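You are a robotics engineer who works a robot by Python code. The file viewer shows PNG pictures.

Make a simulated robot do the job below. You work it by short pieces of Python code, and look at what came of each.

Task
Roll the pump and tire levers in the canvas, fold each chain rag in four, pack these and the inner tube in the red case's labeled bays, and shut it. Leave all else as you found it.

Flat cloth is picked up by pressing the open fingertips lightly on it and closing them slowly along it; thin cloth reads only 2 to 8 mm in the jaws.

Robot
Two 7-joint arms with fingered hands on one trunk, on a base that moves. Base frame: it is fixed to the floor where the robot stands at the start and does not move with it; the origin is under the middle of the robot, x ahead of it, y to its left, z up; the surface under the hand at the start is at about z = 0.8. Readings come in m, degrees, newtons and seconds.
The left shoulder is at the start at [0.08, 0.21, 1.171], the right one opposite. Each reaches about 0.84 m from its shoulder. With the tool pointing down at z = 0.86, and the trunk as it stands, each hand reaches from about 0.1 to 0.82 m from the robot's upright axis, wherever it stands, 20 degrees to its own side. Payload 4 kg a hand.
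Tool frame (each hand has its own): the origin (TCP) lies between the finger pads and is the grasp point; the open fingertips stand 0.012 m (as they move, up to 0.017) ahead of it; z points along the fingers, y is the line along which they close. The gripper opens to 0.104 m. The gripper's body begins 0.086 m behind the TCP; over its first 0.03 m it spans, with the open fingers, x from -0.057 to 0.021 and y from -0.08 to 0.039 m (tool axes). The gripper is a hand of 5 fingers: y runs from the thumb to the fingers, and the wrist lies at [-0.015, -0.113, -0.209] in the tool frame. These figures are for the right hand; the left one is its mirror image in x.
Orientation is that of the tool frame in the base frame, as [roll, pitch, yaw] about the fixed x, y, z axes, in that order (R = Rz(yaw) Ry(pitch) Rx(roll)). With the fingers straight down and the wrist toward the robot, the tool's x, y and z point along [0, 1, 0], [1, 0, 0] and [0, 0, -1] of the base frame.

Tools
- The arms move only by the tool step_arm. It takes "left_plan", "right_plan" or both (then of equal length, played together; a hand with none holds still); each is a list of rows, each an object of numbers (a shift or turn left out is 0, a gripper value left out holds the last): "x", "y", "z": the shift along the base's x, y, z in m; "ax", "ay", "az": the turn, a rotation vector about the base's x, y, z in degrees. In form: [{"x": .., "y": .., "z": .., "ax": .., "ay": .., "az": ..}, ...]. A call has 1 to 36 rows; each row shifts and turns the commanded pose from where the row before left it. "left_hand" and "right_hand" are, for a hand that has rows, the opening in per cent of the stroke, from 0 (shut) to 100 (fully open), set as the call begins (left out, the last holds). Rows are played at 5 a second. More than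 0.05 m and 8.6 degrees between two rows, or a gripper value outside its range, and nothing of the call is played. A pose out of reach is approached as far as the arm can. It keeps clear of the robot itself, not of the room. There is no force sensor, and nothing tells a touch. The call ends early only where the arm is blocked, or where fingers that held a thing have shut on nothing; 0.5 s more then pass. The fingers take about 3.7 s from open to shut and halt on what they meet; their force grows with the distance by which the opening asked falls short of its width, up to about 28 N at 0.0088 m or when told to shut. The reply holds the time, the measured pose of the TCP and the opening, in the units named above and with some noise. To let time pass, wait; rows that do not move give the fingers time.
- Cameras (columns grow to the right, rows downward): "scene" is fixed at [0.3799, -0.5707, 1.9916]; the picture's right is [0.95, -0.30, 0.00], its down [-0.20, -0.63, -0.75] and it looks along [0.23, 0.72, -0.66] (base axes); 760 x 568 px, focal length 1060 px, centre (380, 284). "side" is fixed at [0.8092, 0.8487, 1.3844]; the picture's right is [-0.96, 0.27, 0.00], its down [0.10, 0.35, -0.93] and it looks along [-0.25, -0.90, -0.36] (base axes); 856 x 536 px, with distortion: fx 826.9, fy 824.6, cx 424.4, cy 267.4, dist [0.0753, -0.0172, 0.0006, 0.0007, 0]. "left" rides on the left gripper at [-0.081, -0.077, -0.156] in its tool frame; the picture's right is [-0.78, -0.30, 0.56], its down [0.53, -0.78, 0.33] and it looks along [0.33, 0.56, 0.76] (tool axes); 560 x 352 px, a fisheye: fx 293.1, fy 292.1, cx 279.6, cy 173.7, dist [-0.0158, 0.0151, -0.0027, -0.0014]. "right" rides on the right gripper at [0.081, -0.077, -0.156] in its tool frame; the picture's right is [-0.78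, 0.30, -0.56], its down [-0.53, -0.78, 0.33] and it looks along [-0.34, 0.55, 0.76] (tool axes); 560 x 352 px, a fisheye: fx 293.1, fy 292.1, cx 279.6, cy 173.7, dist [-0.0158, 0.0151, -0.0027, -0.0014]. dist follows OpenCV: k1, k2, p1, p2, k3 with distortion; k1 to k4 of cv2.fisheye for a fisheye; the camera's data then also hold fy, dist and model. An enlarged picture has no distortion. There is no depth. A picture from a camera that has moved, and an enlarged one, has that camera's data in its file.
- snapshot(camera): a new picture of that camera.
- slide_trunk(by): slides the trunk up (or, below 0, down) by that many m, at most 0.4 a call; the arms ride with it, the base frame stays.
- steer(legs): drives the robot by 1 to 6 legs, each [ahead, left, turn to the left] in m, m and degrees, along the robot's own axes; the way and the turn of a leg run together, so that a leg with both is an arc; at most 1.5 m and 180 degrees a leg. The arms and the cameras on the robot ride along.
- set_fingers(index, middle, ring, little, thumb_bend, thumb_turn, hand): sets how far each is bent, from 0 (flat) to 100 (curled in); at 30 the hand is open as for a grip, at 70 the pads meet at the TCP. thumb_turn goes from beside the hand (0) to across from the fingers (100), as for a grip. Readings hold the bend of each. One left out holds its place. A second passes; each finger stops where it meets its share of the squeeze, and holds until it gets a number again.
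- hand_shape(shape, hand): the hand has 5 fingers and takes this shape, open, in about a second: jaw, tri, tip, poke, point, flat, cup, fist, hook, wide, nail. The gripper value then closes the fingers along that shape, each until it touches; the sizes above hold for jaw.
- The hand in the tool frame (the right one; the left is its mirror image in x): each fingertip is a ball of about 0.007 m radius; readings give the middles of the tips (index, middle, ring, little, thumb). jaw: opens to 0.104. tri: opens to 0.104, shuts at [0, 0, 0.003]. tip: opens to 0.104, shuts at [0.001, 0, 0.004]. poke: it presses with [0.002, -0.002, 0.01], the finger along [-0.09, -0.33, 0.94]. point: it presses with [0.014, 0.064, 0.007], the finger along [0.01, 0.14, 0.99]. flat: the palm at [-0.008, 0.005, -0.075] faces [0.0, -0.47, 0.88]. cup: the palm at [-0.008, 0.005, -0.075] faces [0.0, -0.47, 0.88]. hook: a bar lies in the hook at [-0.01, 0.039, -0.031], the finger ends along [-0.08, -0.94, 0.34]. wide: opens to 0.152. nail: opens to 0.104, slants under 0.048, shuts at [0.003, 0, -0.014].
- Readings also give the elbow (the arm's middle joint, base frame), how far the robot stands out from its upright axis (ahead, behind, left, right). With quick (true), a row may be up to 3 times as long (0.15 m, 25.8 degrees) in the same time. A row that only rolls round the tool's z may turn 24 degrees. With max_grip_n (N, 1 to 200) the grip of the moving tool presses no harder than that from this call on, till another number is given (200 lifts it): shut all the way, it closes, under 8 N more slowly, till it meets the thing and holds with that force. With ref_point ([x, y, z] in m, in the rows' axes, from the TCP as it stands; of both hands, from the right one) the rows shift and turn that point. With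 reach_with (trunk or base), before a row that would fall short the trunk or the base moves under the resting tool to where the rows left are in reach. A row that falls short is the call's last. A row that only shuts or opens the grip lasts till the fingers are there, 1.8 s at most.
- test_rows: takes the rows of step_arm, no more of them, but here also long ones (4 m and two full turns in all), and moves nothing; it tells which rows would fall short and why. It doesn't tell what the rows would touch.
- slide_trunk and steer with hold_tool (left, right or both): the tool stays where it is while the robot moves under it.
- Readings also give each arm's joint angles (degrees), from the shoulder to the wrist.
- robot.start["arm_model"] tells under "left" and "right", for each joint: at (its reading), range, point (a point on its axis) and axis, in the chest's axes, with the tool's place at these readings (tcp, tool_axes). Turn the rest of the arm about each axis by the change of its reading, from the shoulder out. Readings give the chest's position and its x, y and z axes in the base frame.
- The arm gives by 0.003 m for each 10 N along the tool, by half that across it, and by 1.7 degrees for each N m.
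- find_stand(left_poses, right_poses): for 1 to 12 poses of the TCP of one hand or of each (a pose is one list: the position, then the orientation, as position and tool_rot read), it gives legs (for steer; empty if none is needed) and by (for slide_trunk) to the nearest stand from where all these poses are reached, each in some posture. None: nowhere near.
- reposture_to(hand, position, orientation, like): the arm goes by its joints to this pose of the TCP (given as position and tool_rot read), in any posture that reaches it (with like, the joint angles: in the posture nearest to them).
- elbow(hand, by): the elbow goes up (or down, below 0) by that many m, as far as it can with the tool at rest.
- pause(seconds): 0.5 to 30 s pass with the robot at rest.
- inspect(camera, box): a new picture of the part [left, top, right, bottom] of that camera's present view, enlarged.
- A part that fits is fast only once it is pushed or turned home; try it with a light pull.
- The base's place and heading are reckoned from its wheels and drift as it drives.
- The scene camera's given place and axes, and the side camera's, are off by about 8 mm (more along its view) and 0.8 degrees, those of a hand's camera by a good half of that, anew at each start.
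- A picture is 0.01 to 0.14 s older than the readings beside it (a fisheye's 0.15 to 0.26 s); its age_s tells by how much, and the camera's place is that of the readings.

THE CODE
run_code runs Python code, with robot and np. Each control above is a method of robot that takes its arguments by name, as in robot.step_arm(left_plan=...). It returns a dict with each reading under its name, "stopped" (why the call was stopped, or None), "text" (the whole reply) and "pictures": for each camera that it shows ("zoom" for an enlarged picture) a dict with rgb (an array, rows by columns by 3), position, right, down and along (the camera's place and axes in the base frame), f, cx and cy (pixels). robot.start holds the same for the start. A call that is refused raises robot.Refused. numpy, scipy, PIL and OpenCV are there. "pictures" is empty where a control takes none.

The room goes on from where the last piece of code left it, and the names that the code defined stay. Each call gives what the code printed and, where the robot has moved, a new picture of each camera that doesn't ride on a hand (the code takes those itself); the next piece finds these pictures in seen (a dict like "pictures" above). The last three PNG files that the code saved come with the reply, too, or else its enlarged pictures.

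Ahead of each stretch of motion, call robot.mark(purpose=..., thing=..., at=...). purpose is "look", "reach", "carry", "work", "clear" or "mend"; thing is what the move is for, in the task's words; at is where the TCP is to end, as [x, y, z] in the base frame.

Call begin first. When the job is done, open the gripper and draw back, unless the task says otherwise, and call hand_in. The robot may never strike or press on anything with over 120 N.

Request:
begin()

```text
The code runs in /workdir/runs/start0.
time: 0.0
left_position: [0.451, 0.3847, 1.2567]
left_tool_rot: [-179.9, 0.0, 90.0]
left_finger_gap: 0.1038
left_shape: jaw
left_bend: [30.0, 30.0, 30.0, 30.0, 30.0, 97.0]
left_fingertips: [[-0.0062, 0.0583, 0.0019], [0.0117, 0.0589, 0.0043], [0.0277, 0.0594, -0.0002], [0.0431, 0.0569, -0.0189], [0.0004, -0.059, 0.0017]]
left_joint angles: [62.6, 100.1, -29.8, 80.2, 76.6, -115.4, 13.3]
left_elbow: [0.208, 0.48, 1.207]
right_position: [0.5873, -0.0758, 1.1928]
right_tool_rot: [-180.0, 0.0, 90.1]
right_finger_gap: 0.1038
right_shape: jaw
right_bend: [30.0, 30.0, 30.0, 30.0, 30.0, 97.0]
right_fingertips: [[0.0059, 0.0573, 0.003], [-0.0112, 0.0583, 0.004], [-0.0277, 0.0591, 0.0], [-0.0424, 0.0576, -0.0192], [0.0011, -0.0595, 0.0017]]
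right_joint angles: [18.8, 106.9, -62.0, 69.9, 67.0, -98.0, 46.6]
right_elbow: [0.349, -0.32, 1.249]
trunk travel left (down, up): [-0.546, 0.294]
robot x, y, heading: [-0.0008, 0.0001, 0.1]
stands out: [0.66, 0.27, 0.55, 0.39]
chest position: [0.0033, 0.0011, 1.1712]
chest axes: [[1.0, 0.0, -0.0028], [0.0, 1.0, -0.0009], [0.0028, 0.0009, 1.0]]
at 0 s; pictures: scene, side
```

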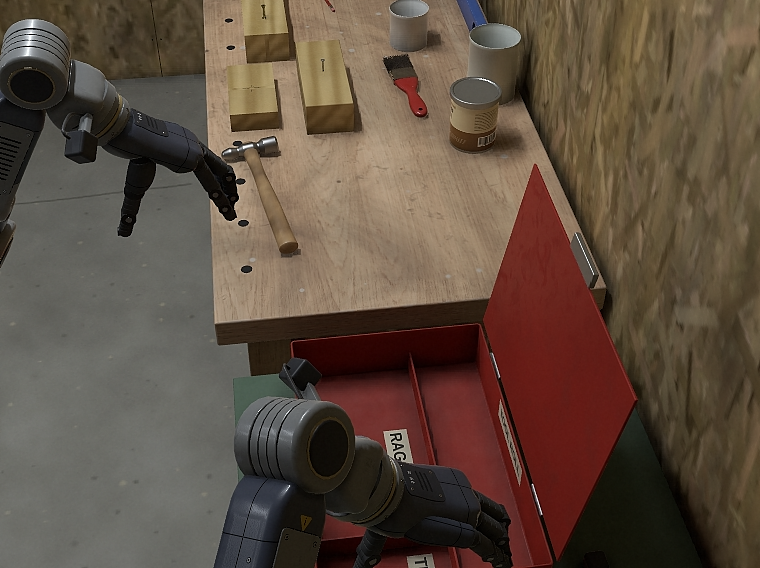

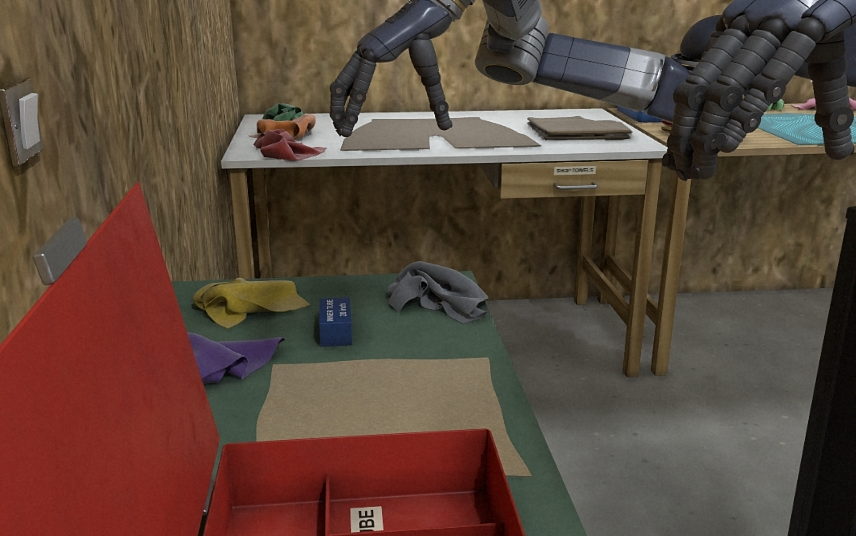

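```python
from PIL import Image
import cv2, json
def sv(p,name,scale=1):
    im=Image.fromarray(p['rgb'])
    if scale!=1: im=im.resize((int(im.width*scale),int(im.height*scale)),Image.LANCZOS)
    im.save(name)
print(robot.start.keys())
print(robot.start['arm_model'])
for c in ['left','right']:
    r=robot.snapshot(camera=c)
    p=r['pictures'][c]
    print(c,{k:v for k,v in p.items() if k!='rgb'})
    sv(p,c+'.png',2)
for c in ['scene','side']:
    print({k:v for k,v in robot.start['pictures'][c].items() if k!='rgb'})
```

```text
dict_keys(['stopped', 'text', 'time', 'left_position', 'left_tool_rot', 'left_finger_gap', 'left_shape', 'left_bend', 'left_fingertips', 'left_joint angles', 'left_elbow', 'right_position', 'right_tool_rot', 'right_finger_gap', 'right_shape', 'right_bend', 'right_fingertips', 'right_joint angles', 'right_elbow', 'trunk travel left (down, up)', 'robot x, y, heading', 'stands out', 'chest position', 'chest axes', 'pictures', 'arm_model'])
{'left': {'at': [62.61, 100.05, -29.79, 80.16, 76.56, -115.39, 13.33], 'range': [[-107.0, 107.0], [-66.0, 124.0], [-147.0, 147.0], [2.0, 147.0], [-164.0, 164.0], [-115.0, 115.0], [-172.0, 172.0]], 'point': [[0.0765, 0.2088, 0.0705], [0.0767, 0.2089, 0.0005], [0.1174, 0.2876, 0.0164], [0.205, 0.4784, 0.0364], [0.2397, 0.4399, 0.1196], [0.3297, 0.3972, 0.2977], [0.372, 0.3972, 0.2419]], 'axis': [[-0.0028, -0.0009, 1.0], [0.8879, -0.4601, 0.0021], [-0.4525, -0.8741, -0.1767], [0.8118, -0.3218, -0.4872], [-0.4409, 0.2092, -0.8728], [-0.1836, -0.9729, -0.1404], [-0.6046, -0.0009, 0.7965]], 'slides': [False, False, False, False, False, False, False], 'tcp': [0.4439, 0.3824, 0.0889], 'tool_axes': [[0.0, 1.0, 0.0011], [1.0, 0.0, 0.0035], [0.0035, 0.0011, -1.0]]}, 'right': {'at': [18.78, 106.88, -62.02, 69.88, 67.04, -98.0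, 46.64], 'range': [[-107.0, 107.0], [-66.0, 124.0], [-147.0, 147.0], [2.0, 147.0], [-164.0, 164.0], [-115.0, 115.0], [-172.0, 172.0]], 'point': [[0.0765, -0.2112, 0.0701], [0.0767, -0.2111, 0.0001], [0.1581, -0.2388, 0.0265], [0.3451, -0.3212, 0.0789], [0.373, -0.2402, 0.1267], [0.466, -0.0934, 0.2335], [0.5084, -0.0933, 0.1778]], 'axis': [[0.0028, 0.0009, -1.0], [-0.322, -0.9468, -0.0018], [0.9051, -0.3084, 0.2926], [-0.3962, -0.3624, 0.8436], [0.4561, 0.7198, 0.5234], [0.5791, -0.6866, 0.4395], [0.6057, 0.0015, -0.7957]], 'slides': [False, False, False, False, False, False, False], 'tcp': [0.5805, -0.0781, 0.0249], 'tool_axes': [[-0.0009, 1.0, 0.0012], [1.0, 0.0009, 0.0048], [0.0048, 0.0012, -1.0]]}}
left {'position': array([0.3745, 0.3031, 1.4123]), 'right': array([-0.2976, -0.7773, -0.5544]), 'down': array([-0.7778,  0.5341, -0.3313]), 'along': array([ 0.5536,  0.3326, -0.7635]), 'f': 293.1, 'cx': 279.6, 'cy': 173.7, 'fy': 292.1, 'dist': array([-0.0158,  0.0151, -0.0027, -0.0014]), 'model': 'fisheye', 'age_s': 0.178}
right {'position': array([0.5107, 0.0047, 1.348 ]), 'right': array([ 0.2977, -0.7749,  0.5576]), 'down': array([-0.777, -0.536, -0.33 ]), 'along': array([ 0.5546, -0.335 , -0.7616]), 'f': 293.1, 'cx': 279.6, 'cy': 173.7, 'fy': 292.1, 'dist': array([-0.0158,  0.0151, -0.0027, -0.0014]), 'model': 'fisheye', 'age_s': 0.186}
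{'position': array([ 0.3799, -0.5707,  1.9916]), 'right': array([ 0.9528, -0.3036,  0.    ]), 'down': array([-0.1997, -0.6268, -0.7531]), 'along': array([ 0.2287,  0.7176, -0.6579]), 'f': 1059.9, 'cx': 380.0, 'cy': 284.0, 'age_s': 0.083}
{'position': array([0.8092, 0.8487, 1.3844]), 'right': array([-0.9639,  0.2664,  0.    ]), 'down': array([ 0.0962,  0.3483, -0.9324]), 'along': array([-0.2484, -0.8987, -0.3613]), 'f': 826.9, 'cx': 424.4, 'cy': 267.4, 'fy': 824.6, 'dist': array([ 0.0753, -0.0172,  0.0006,  0.0007,  0.    ]), 'model': 'radial', 'age_s': 0.098}
at 0 s; pictures: left.png, right.png
```

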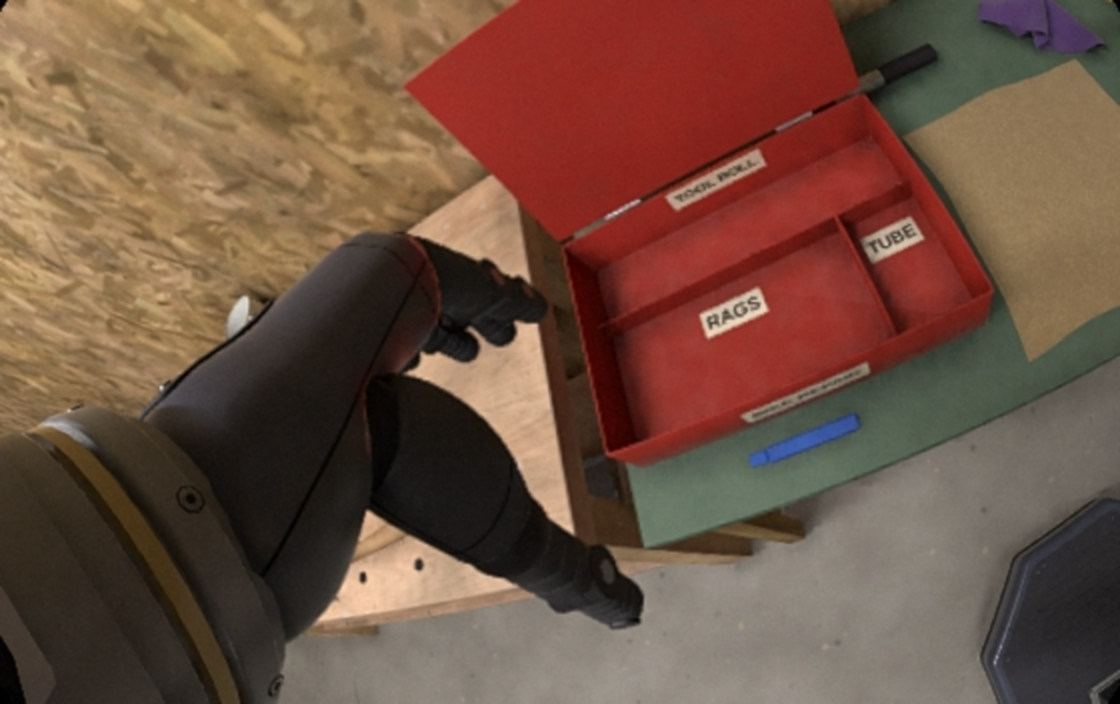

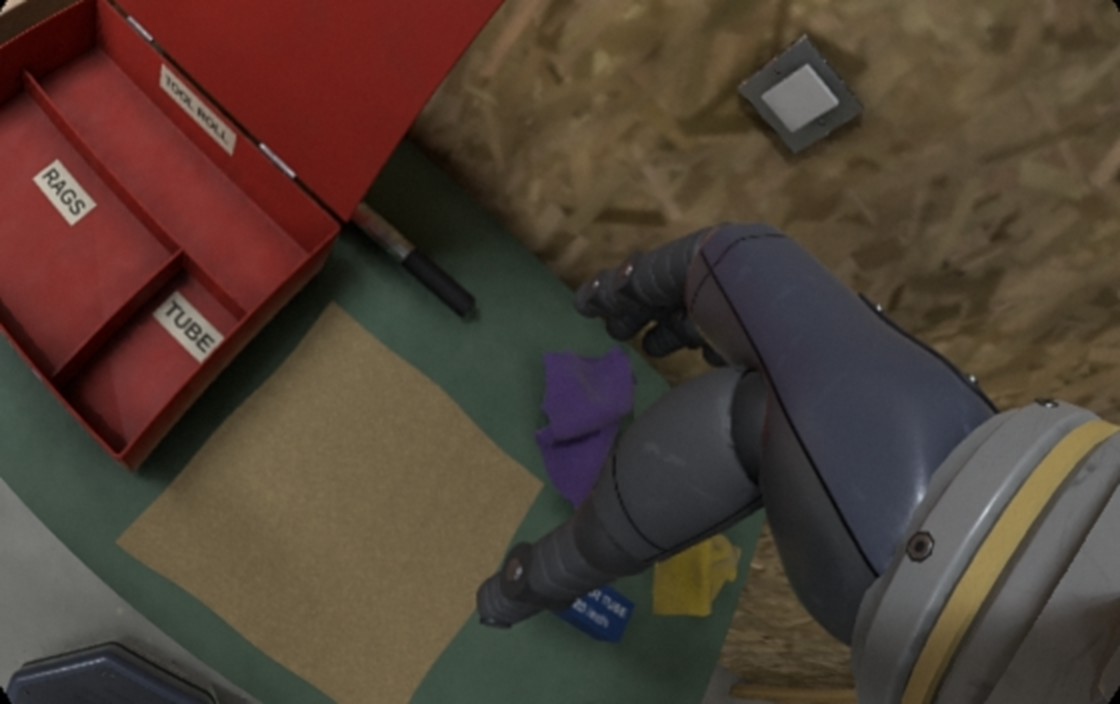

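```python
from scipy.spatial.transform import Rotation as Rot
def ray(p,u,v):
    x=(u-p['cx'])/p['f']; y=(v-p['cy'])/p.get('fy',p['f'])
    m=p.get('model')
    if m=='fisheye':
        k=p['dist']; thd=np.hypot(x,y); th=thd
        for _ in range(20):
            th=thd/(1+k[0]*th**2+k[1]*th**4+k[2]*th**6+k[3]*th**8)
        s=np.sin(th)/max(thd,1e-9)
        d=np.array([x*s,y*s,np.cos(th)])
    elif m=='radial':
        K=np.array([[p['f'],0,p['cx']],[0,p['fy'],p['cy']],[0,0,1]])
        q=cv2.undistortPoints(np.array([[[u,v]]],float),K,np.array(p['dist'],float))[0,0]
        d=np.array([q[0],q[1],1.])
    else: d=np.array([x,y,1.])
    w=d[0]*np.array(p['right'])+d[1]*np.array(p['down'])+d[2]*np.array(p['along'])
    return w/np.linalg.norm(w)
def onz(p,u,v,z):
    d=ray(p,u,v); o=np.array(p['position']); return o+d*(z-o[2])/d[2]
def proj(p,P):
    P=np.atleast_2d(np.array(P,float))-np.array(p['position'])
    c=np.stack([P@p['right'],P@p['down'],P@p['along']],1)
    m=p.get('model')
    if m=='fisheye':
        r=np.hypot(c[:,0],c[:,1]); th=np.arctan2(r,c[:,2]); k=p['dist']
        thd=th*(1+k[0]*th**2+k[1]*th**4+k[2]*th**6+k[3]*th**8)
        x=c[:,0]*thd/np.maximum(r,1e-9); y=c[:,1]*thd/np.maximum(r,1e-9)
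    else:
        x=c[:,0]/c[:,2]; y=c[:,1]/c[:,2]
        if m=='radial':
            k1,k2,p1,p2,k3=p['dist']; r2=x*x+y*y; f=1+k1*r2+k2*r2**2+k3*r2**3
            x,y=x*f+2*p1*x*y+p2*(r2+2*x*x), y*f+p1*(r2+2*y*y)+2*p2*x*y
    return np.stack([x*p['f']+p['cx'],y*p.get('fy',p['f'])+p['cy']],1)
def tri(obs):
    A=np.zeros((3,3));b=np.zeros(3)
    for p,u,v in obs:
        d=ray(p,u,v);o=np.array(p['position']);M=np.eye(3)-np.outer(d,d);A+=M;b+=M@o
    X=np.linalg.solve(A,b)
    res=[np.linalg.norm(np.cross(ray(p,u,v),X-p['position'])) for p,u,v in obs]
    return X.round(4),np.round(res,4)
def snap(c):
    return robot.snapshot(camera=c)['pictures'][c]
def zoom(c,box,name=None):
    r=robot.inspect(camera=c,box=box); p=r['pictures']['zoom']
    if name: sv(p,name)
    return p
np.set_printoptions(suppress=True,precision=4,linewidth=150)
L0=snap('left');R0=snap('right');S0=snap('scene');D0=snap('side')
z1=zoom('side',[160,230,520,440],'z1.png')
z2=zoom('side',[220,80,680,240],'z2.png')
z3=zoom('left',[330,0,560,260],'z3.png')
print(z1['rgb'].shape,z2['rgb'].shape,z3['rgb'].shape)
```

```text
(537, 856, 3) (537, 856, 3) (560, 560, 3)
at 0 s; pictures: z1.png, z2.png, z3.png
```

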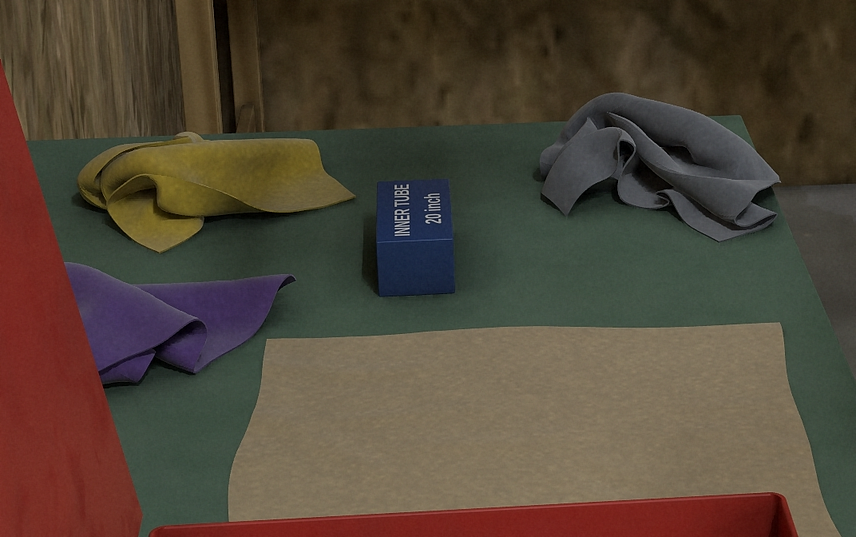

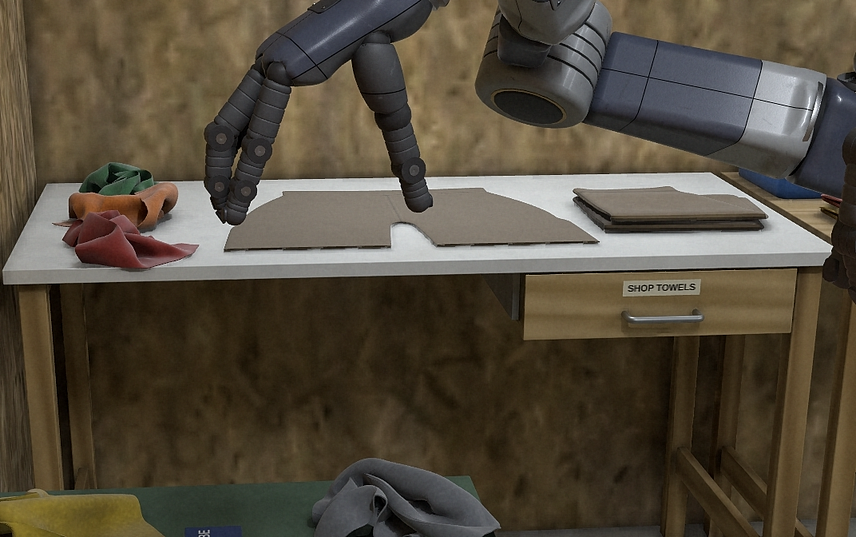

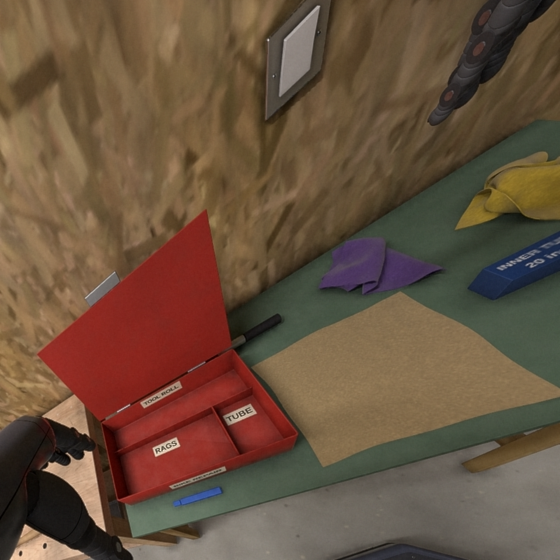

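```python
z1=zoom('right',[130,40,330,240],'z1.png')
z2=zoom('left',[300,150,500,290],'z2.png')
z3=zoom('scene',[480,400,760,568],'z3.png')
```

```text
at 0 s; pictures: z1.png, z2.png, z3.png
```

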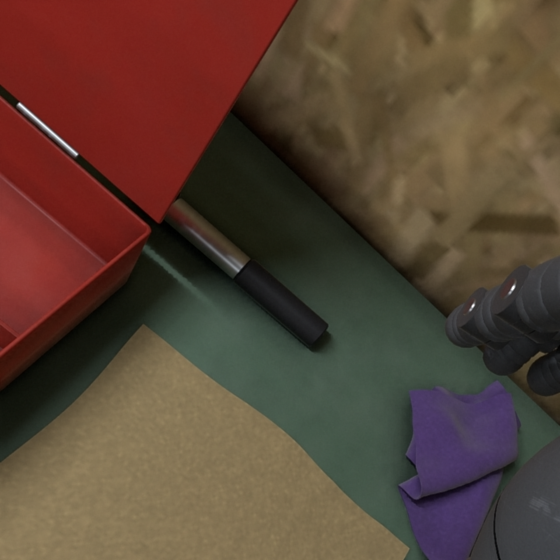

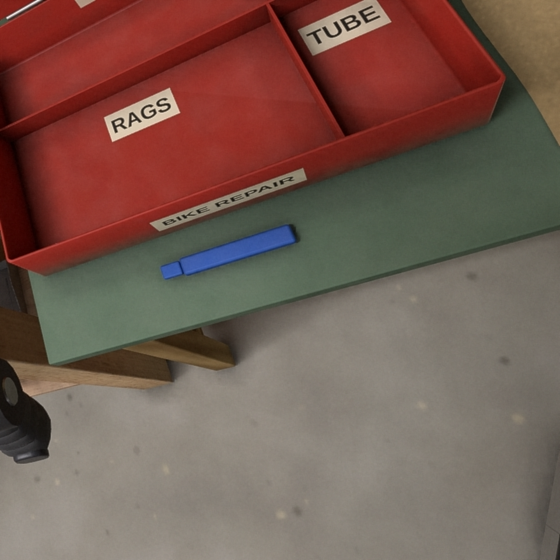

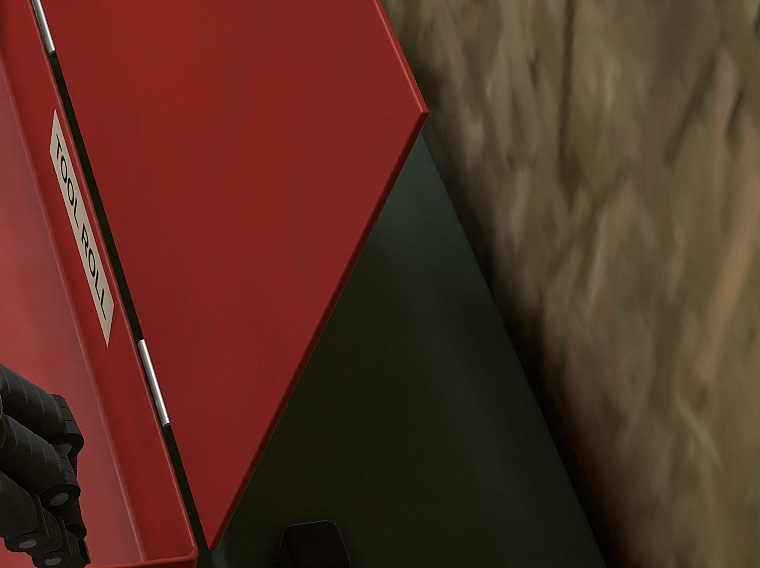

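```python
z4=zoom('side',[180,260,330,350],'z1.png')
z5=zoom('side',[370,245,510,335],'z2.png')
z6=zoom('right',[240,150,400,340],'z3.png')
```

```text
at 0 s; pictures: z1.png, z2.png, z3.png
```

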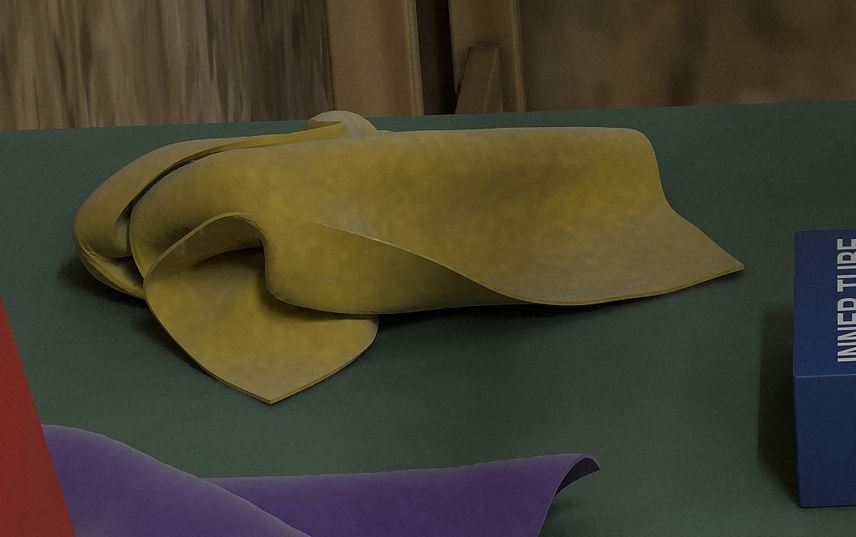

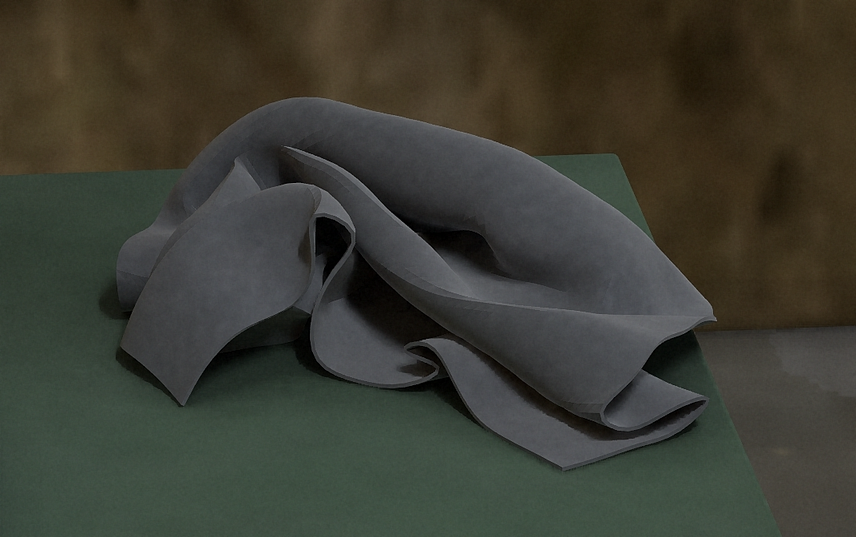

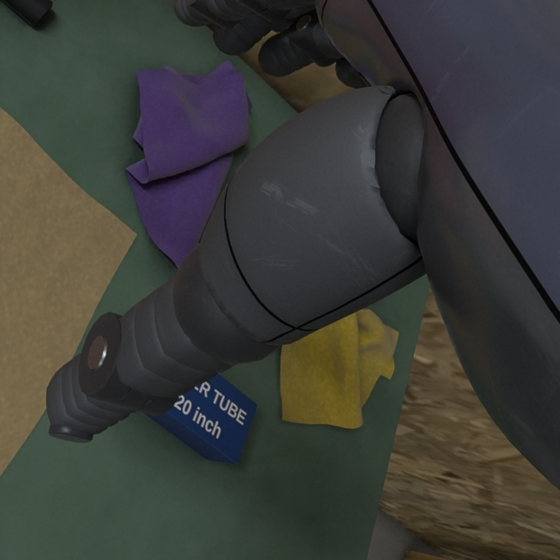

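```python
print('canvas far-left',tri([(R0,333/2,303/2),(L0,903/2,137/2)]))
print('canvas near-left',tri([(R0,117/2,542/2),(L0,1030/2,361/2),(D0,531,476)]))
print('canvas far-right',tri([(R0,543/2,485/2),(L0,1076/2,59/2),(D0,272,365)]))
print('case rim far-right',tri([(R0,340/2,226/2),(L0,864/2,95/2),(D0,222,445)]))
print('case rim near-right',tri([(R0,123/2,459/2),(L0,992/2,290/2),(D0,489,430)]))
print('case rim far-left',tri([(L0,563/2,246/2),(S0,481,324)]))
print('case rim near-left',tri([(L0,607/2,456/2),(S0,291,341)]))
print('lid top left',tri([(L0,405/2,88/2),(S0,535,164)]))
print('lid top right',tri([(D0,139,182),(S0,637,401)]))
print('table near-left',tri([(L0,645/2,547/2),(S0,233,378)]))
print('pump end',tri([(L0,933/2,52/2),(R0,470/2,306/2)]))
```

```text
canvas far-left (array([0.8078, 0.0191, 0.7696]), array([0.0006, 0.0006]))
canvas near-left (array([0.4738, 0.0865, 0.7975]), array([0.0076, 0.0058, 0.0062]))
canvas far-right (array([ 0.7367, -0.2724,  0.7989]), array([0.0064, 0.008 , 0.003 ]))
case rim far-right (array([0.8164, 0.0558, 0.8819]), array([0.0057, 0.0066, 0.0026]))
case rim near-right (array([0.5353, 0.1027, 0.8802]), array([0.0085, 0.0068, 0.0071]))
case rim far-left (array([0.8673, 0.4718, 0.9104]), array([0.0046, 0.0046]))
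case rim near-left (array([0.5888, 0.5093, 0.9271]), array([0.0015, 0.0015]))
lid top left (array([0.9253, 0.467 , 1.1826]), array([0.0085, 0.0085]))
lid top right (array([0.8623, 0.0601, 1.1792]), array([0.0022, 0.0022]))
table near-left (array([0.5052, 0.5367, 0.8526]), array([0.0015, 0.0015]))
pump end (array([ 0.894 , -0.1181,  0.7811]), array([0.0044, 0.0044]))
at 0 s; pictures: none, as the robot has not moved
```

```python
def ortho(p,x0,x1,y0,y1,z=0.8,res=0.001,grid=0.05,gain=1.0):
    # picture: up = +x, left = +y
    xs=np.arange(x1,x0,-res); ys=np.arange(y1,y0,-res)
    X,Y=np.meshgrid(xs,ys,indexing='ij')
    P=np.stack([X.ravel(),Y.ravel(),np.full(X.size,z)],1)
    uv=proj(p,P).astype(np.float32)
    front=((P-p['position'])@p['along'])>0.01
    uv[~front]=-10
    im=cv2.remap(p['rgb'],uv[:,0].reshape(X.shape),uv[:,1].reshape(X.shape),cv2.INTER_CUBIC)
    im=np.clip(im.astype(float)*gain,0,255).astype(np.uint8).copy()
    if grid:
        ov=im.copy()
        for x in np.arange(np.ceil(x0/grid)*grid,x1,grid):
            r=int(round((x1-x)/res)); cv2.line(ov,(0,r),(im.shape[1],r),(255,255,255),1)
        for y in np.arange(np.ceil(y0/grid)*grid,y1,grid):
            c=int(round((y1-y)/res)); cv2.line(ov,(c,0),(c,im.shape[0]),(255,255,255),1)
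        im=cv2.addWeighted(im,0.78,ov,0.22,0)
        for x in np.arange(np.ceil(x0/grid)*grid,x1,grid):
            r=int(round((x1-x)/res)); cv2.putText(im,'%.2f'%x,(2,r-2),0,0.4,(0,255,255),1)
        for y in np.arange(np.ceil(y0/grid)*grid,y1,grid):
            c=int(round((y1-y)/res)); cv2.putText(im,'%.2f'%y,(c+2,12),0,0.4,(255,255,0),1)
    return im
def svi(im,name): Image.fromarray(im).save(name)
svi(ortho(L0,0.3,1.15,-0.8,0.7,res=0.0012,grid=0.1),'z1.png')
svi(ortho(R0,0.3,1.15,-0.8,0.7,res=0.0012,grid=0.1,gain=1.3),'z2.png')
svi(ortho(D0,0.3,1.15,-0.8,0.7,res=0.0012,grid=0.1,gain=1.3),'z3.png')
```

```text
at 0 s; pictures: z1.png, z2.png, z3.png
```

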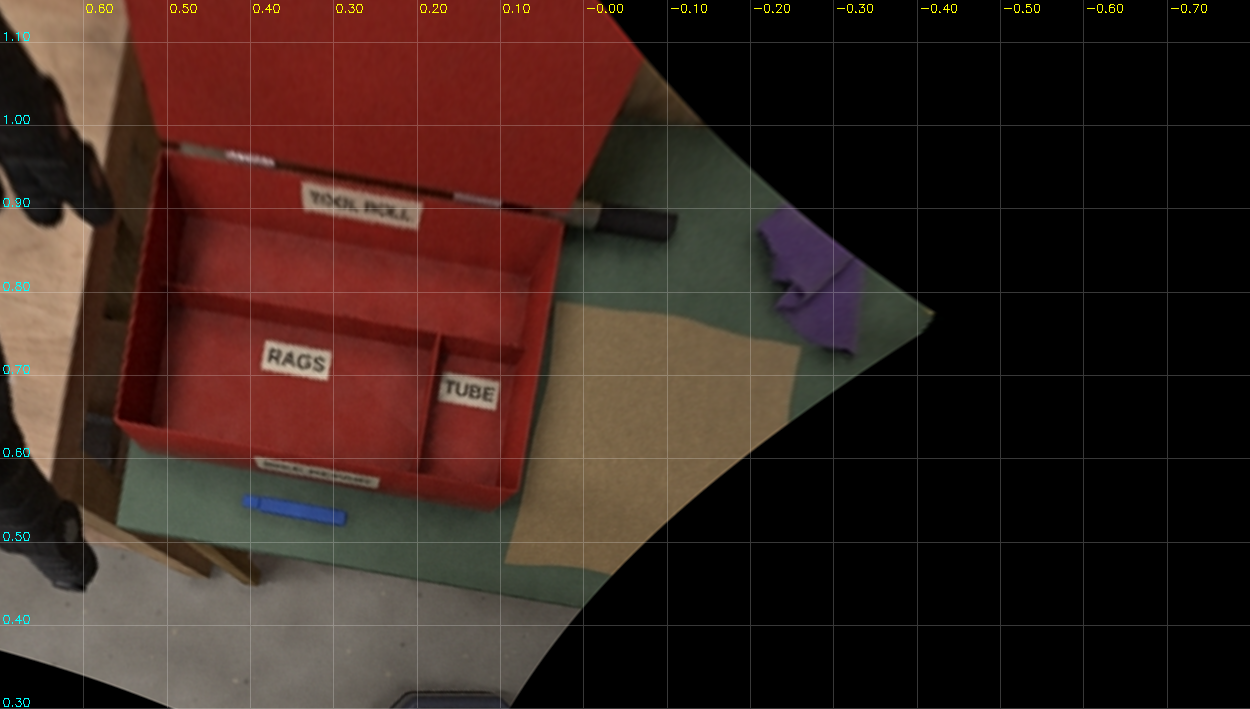

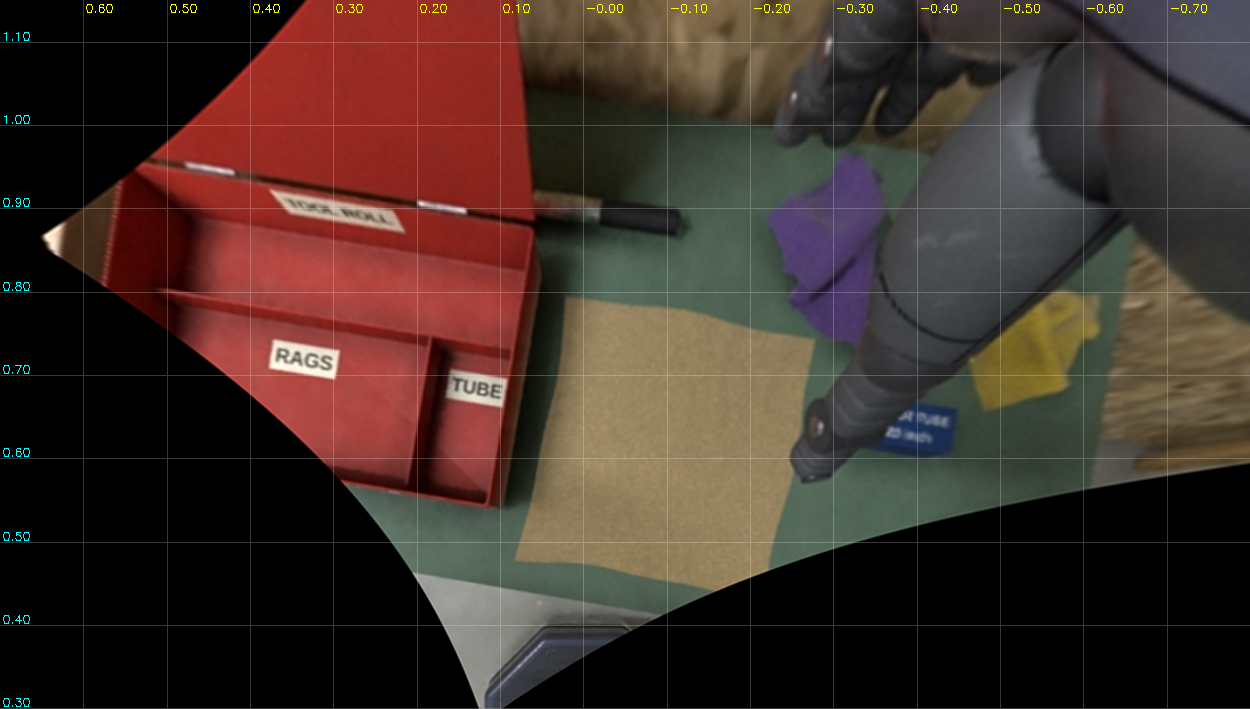

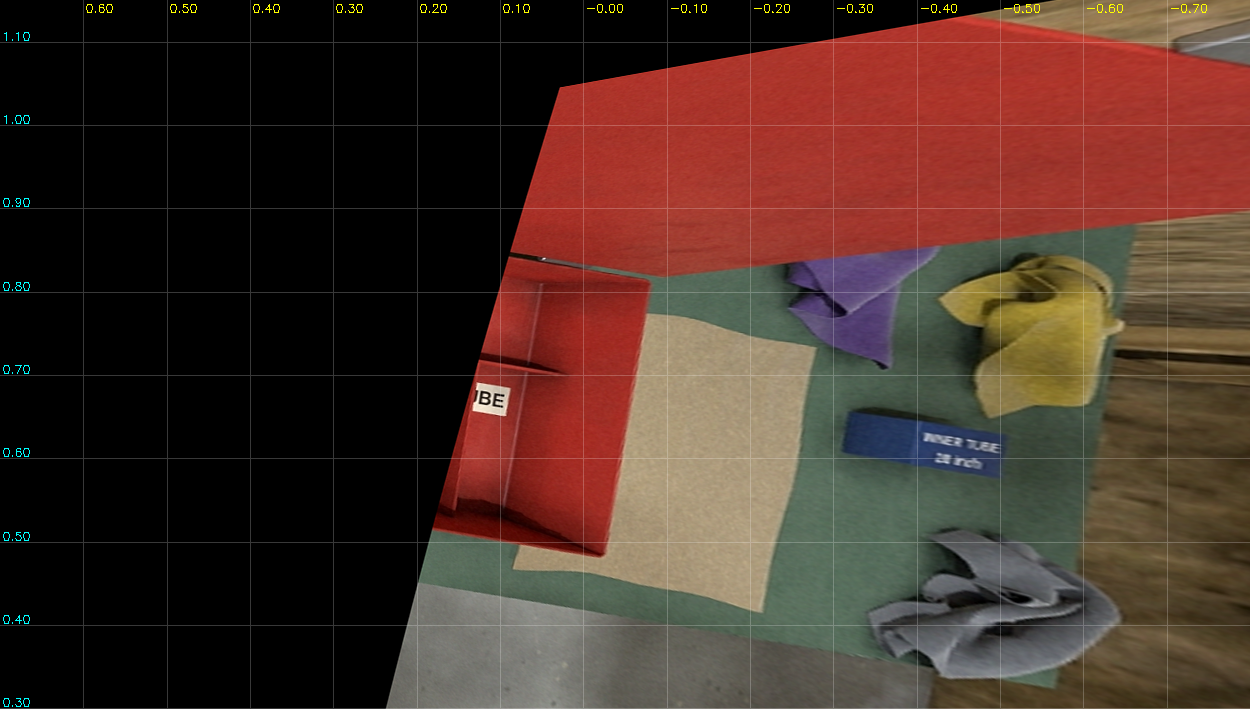

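```python
z4=zoom('scene',[200,0,560,200],'z1.png')
z5=zoom('side',[600,70,856,200],'z2.png')
z6=zoom('right',[0,0,560,352],'z3.png')
```

```text
at 0 s; pictures: z1.png, z2.png, z3.png
```

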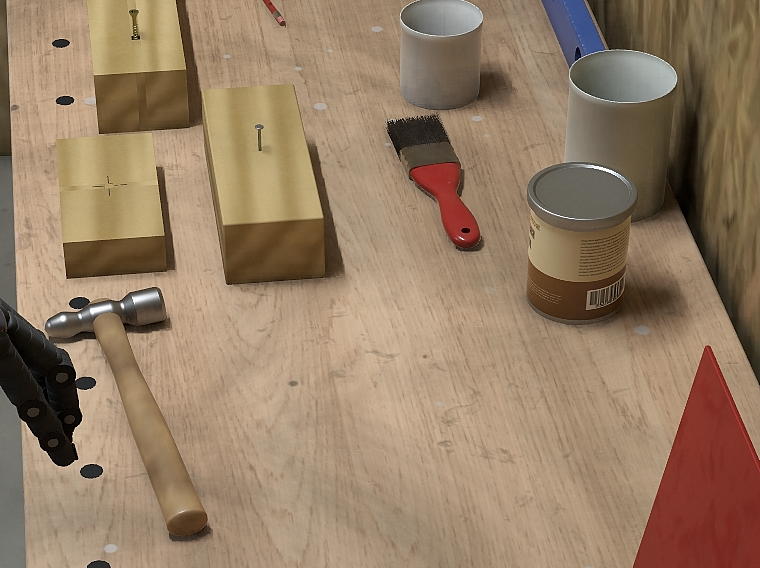

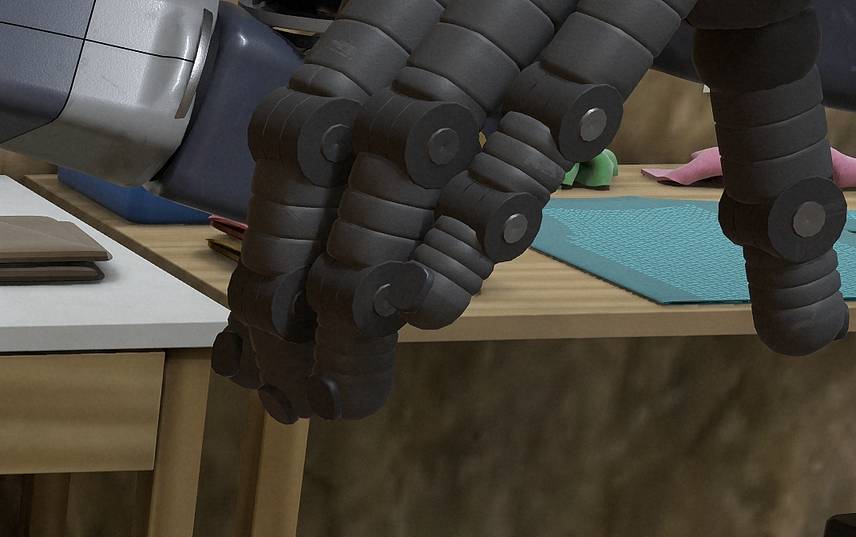

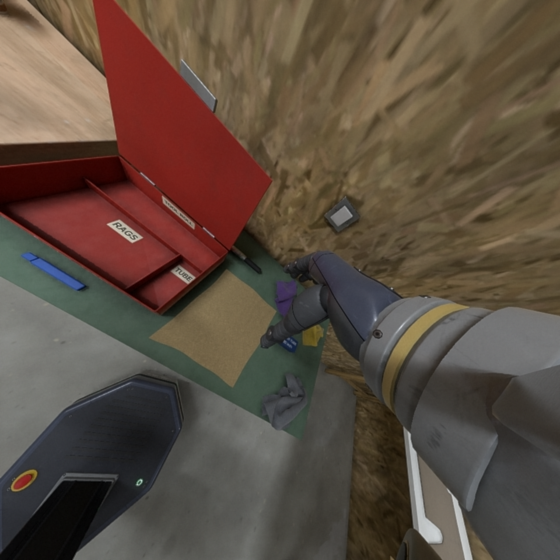

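```python
import time
def gain(p,g=1.0,gam=1.0):
    return np.clip(255*(p['rgb']/255.*g)**gam,0,255).astype(np.uint8)
z=zoom('scene',[540,380,740,568]); svi(gain(z,1.5,0.7),'z1.png')
z=zoom('left',[280,200,560,352]); svi(gain(z,1.2,0.8),'z2.png')
z=zoom('right',[0,230,330,352]); svi(gain(z,1.2,0.8),'z3.png')
```

```text
at 0 s; pictures: z1.png, z2.png, z3.png
```

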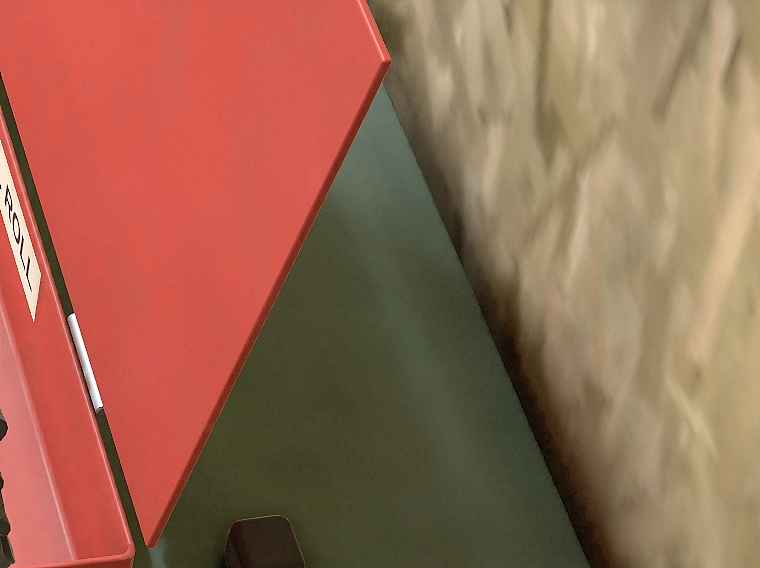

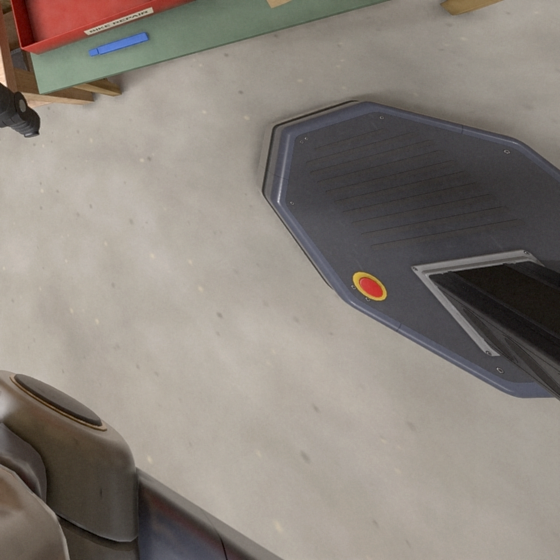

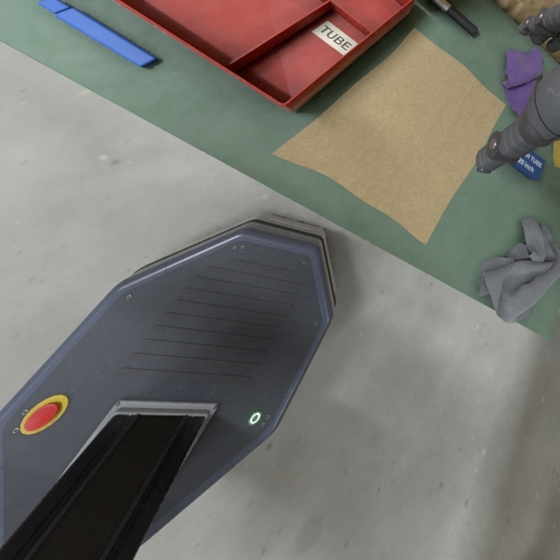

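```python
from scipy.spatial.transform import Slerp
from scipy.interpolate import PchipInterpolator
TH=np.radians(-9.6)
RT=Rot.from_rotvec([0,0,TH]).as_matrix()
def B(p): return RT@np.array(p,float)      # table -> base
def T(p): return RT.T@np.array(p,float)    # base -> table
Rd=np.array([[0,1,0],[1,0,0],[0,0,-1.]])
def ori(yaw=0,pitch=0,roll=0):
    # in table axes. pitch>0: fingers point forward, roll>0: fingers point left
    return Rot.from_euler('z',yaw,degrees=True).as_matrix()@Rot.from_euler('x',roll,degrees=True).as_matrix()@Rot.from_euler('y',-pitch,degrees=True).as_matrix()@Rd
def pose6(p,R): return list(map(float,B(p)))+list(map(float,Rot.from_matrix(RT@R).as_euler('xyz',degrees=True)))
last=dict(robot.start)
def meas(h,r=None):
    r=r or last
    return T(r[h+'_position']), RT.T@Rot.from_euler('xyz',r[h+'_tool_rot'],degrees=True).as_matrix()
cmd={h:meas(h) for h in('left','right')}
def sync(*hs):
    for h in hs or('left','right'): cmd[h]=meas(h)
def ypr(R):
    e=Rot.from_matrix(R@Rd.T).as_euler('ZXY',degrees=True); return np.array([e[0],-e[2],e[1]]).round(1)
def show(r=None):
    r=r or last
    print('t',r.get('time'),'stopped',r.get('stopped'),'base',r.get('robot x, y, heading'),'chest z',r['chest position'][2])
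    for h in('left','right'):
        p,R=meas(h,r); print(' ',h,p.round(4),ypr(R),'err',((p-cmd[h][0])*1000).round(1),'gap',r[h+'_finger_gap'],r[h+'_shape'],'q',r[h+'_joint angles'],'elb',T(r[h+'_elbow']).round(2))
def upd(r):
    last.update({k:v for k,v in r.items() if k!='pictures'}); return r
def path(h,wps,start=None,smooth=True):
    # wps: list of (pos, R or None, nrows); returns list of poses
    p0,R0=start or cmd[h]
    ts=[0];P=[np.array(p0)];Rs=[R0]
    for p,R,n in wps:
        ts.append(ts[-1]+n);P.append(np.array(p,float) if p is not None else P[-1]);Rs.append(R if R is not None else Rs[-1])
    t=np.arange(1,ts[-1]+1)
    if smooth and len(ts)>2: PP=PchipInterpolator(ts,np.array(P))(t)
    else: PP=np.stack([np.interp(t,ts,np.array(P)[:,i]) for i in range(3)],1)
    RR=Slerp(ts,Rot.from_matrix(np.array(Rs)))(t).as_matrix()
    return list(zip(PP,RR))
def torows(h,poses):
    p0,R0=cmd[h];rows=[]
    for p,R in poses:
        d=B(p-p0);a=B(Rot.from_matrix(R@R0.T).as_rotvec(degrees=True))
        rows.append(dict(zip(['x','y','z','ax','ay','az'],[round(float(x),5) for x in(*d,*a)])));p0,R0=p,R
    return rows
def _plans(L,R):
    n=max(len(L or []),len(R or []));kw={};PS={}
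    for h,ps in(('left',L),('right',R)):
        if ps:
            ps=list(ps)+[ps[-1]]*(n-len(ps));kw[h+'_plan']=torows(h,ps);PS[h]=ps
    return kw,PS
def test(L=None,R=None):
    kw,_=_plans(L,R)
    for k,v in kw.items(): print(k,len(v),'max step',max(np.linalg.norm([r['x'],r['y'],r['z']]) for r in v).round(4),'max turn',max(np.linalg.norm([r['ax'],r['ay'],r['az']]) for r in v).round(1))
    r=robot.test_rows(**kw);print(r['text'][:900]);return r
def go(L=None,R=None,lh=None,rh=None,quiet=False,**k):
    kw,PS=_plans(L,R)
    if lh is not None: kw['left_hand']=lh
    if rh is not None: kw['right_hand']=rh
    r=upd(robot.step_arm(**kw,**k))
    for h in PS: cmd[h]=PS[h][-1]
    if r['stopped']:
        print('STOPPED',r['text'][:500])
    if not quiet or r['stopped']: show(r)
    return r
def hold(h,n=1): return [cmd[h]]*n
def mark(purpose,thing,at): robot.mark(purpose=purpose,thing=thing,at=[round(float(x),3) for x in B(at)])
print(robot.find_stand(left_poses=[pose6([0.886,0.10,0.815],ori()),pose6([0.471,0.43,0.8],ori()),pose6([0.52,0.0,0.815],ori())])['text'])
print(robot.find_stand(left_poses=[pose6([0.47,0.11,0.81],ori()),pose6([0.8,0.11,0.85],ori())],right_poses=[pose6([0.47,-0.10,0.81],ori()),pose6([0.8,-0.10,0.85],ori())])['text'])
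show()
# extra calibration pictures from the start pose
CAL=[]
def rec(h,boxes=([0,0,560,352],[140,40,420,320])):
    r=robot.snapshot(camera=h);p=r['pictures'][h]
    e={'cam':h,'fish':p,'zs':[zoom(h,list(b)) for b in boxes],'base':list(last['robot x, y, heading']),'stand':STAND}
    CAL.append(e);return e
STAND=0
print([k for k in robot.snapshot(camera='left').keys()])
for h in('left','right'): rec(h,([0,0,280,280],[280,0,560,280],[140,0,420,280],[280,72,560,352],[0,72,280,352]))
```

```text
legs: [[0.3, -0.075, 0.0]]
by: 0.0
legs: [[0.225, -0.075, 0.0]]
by: 0.0
t 0.0 stopped None base [-0.0008, 0.0001, 0.1] chest z 1.1712
  left [0.3805 0.4545 1.2567] [ 9.6 -0.1  0. ] err [0. 0. 0.] gap 0.1038 jaw q [62.6, 100.1, -29.8, 80.2, 76.6, -115.4, 13.3] elb [0.13 0.51 1.21]
  right [0.5917 0.0232 1.1928] [ 9.7 -0.   0. ] err [0. 0. 0.] gap 0.1038 jaw q [18.8, 106.9, -62.0, 69.9, 67.0, -98.0, 46.6] elb [ 0.4  -0.26  1.25]
['stopped', 'text', 'taken', 'pictures']
at 0 s; pictures: scene, side, 035_zoom.png, 036_zoom.png, 037_zoom.png
```

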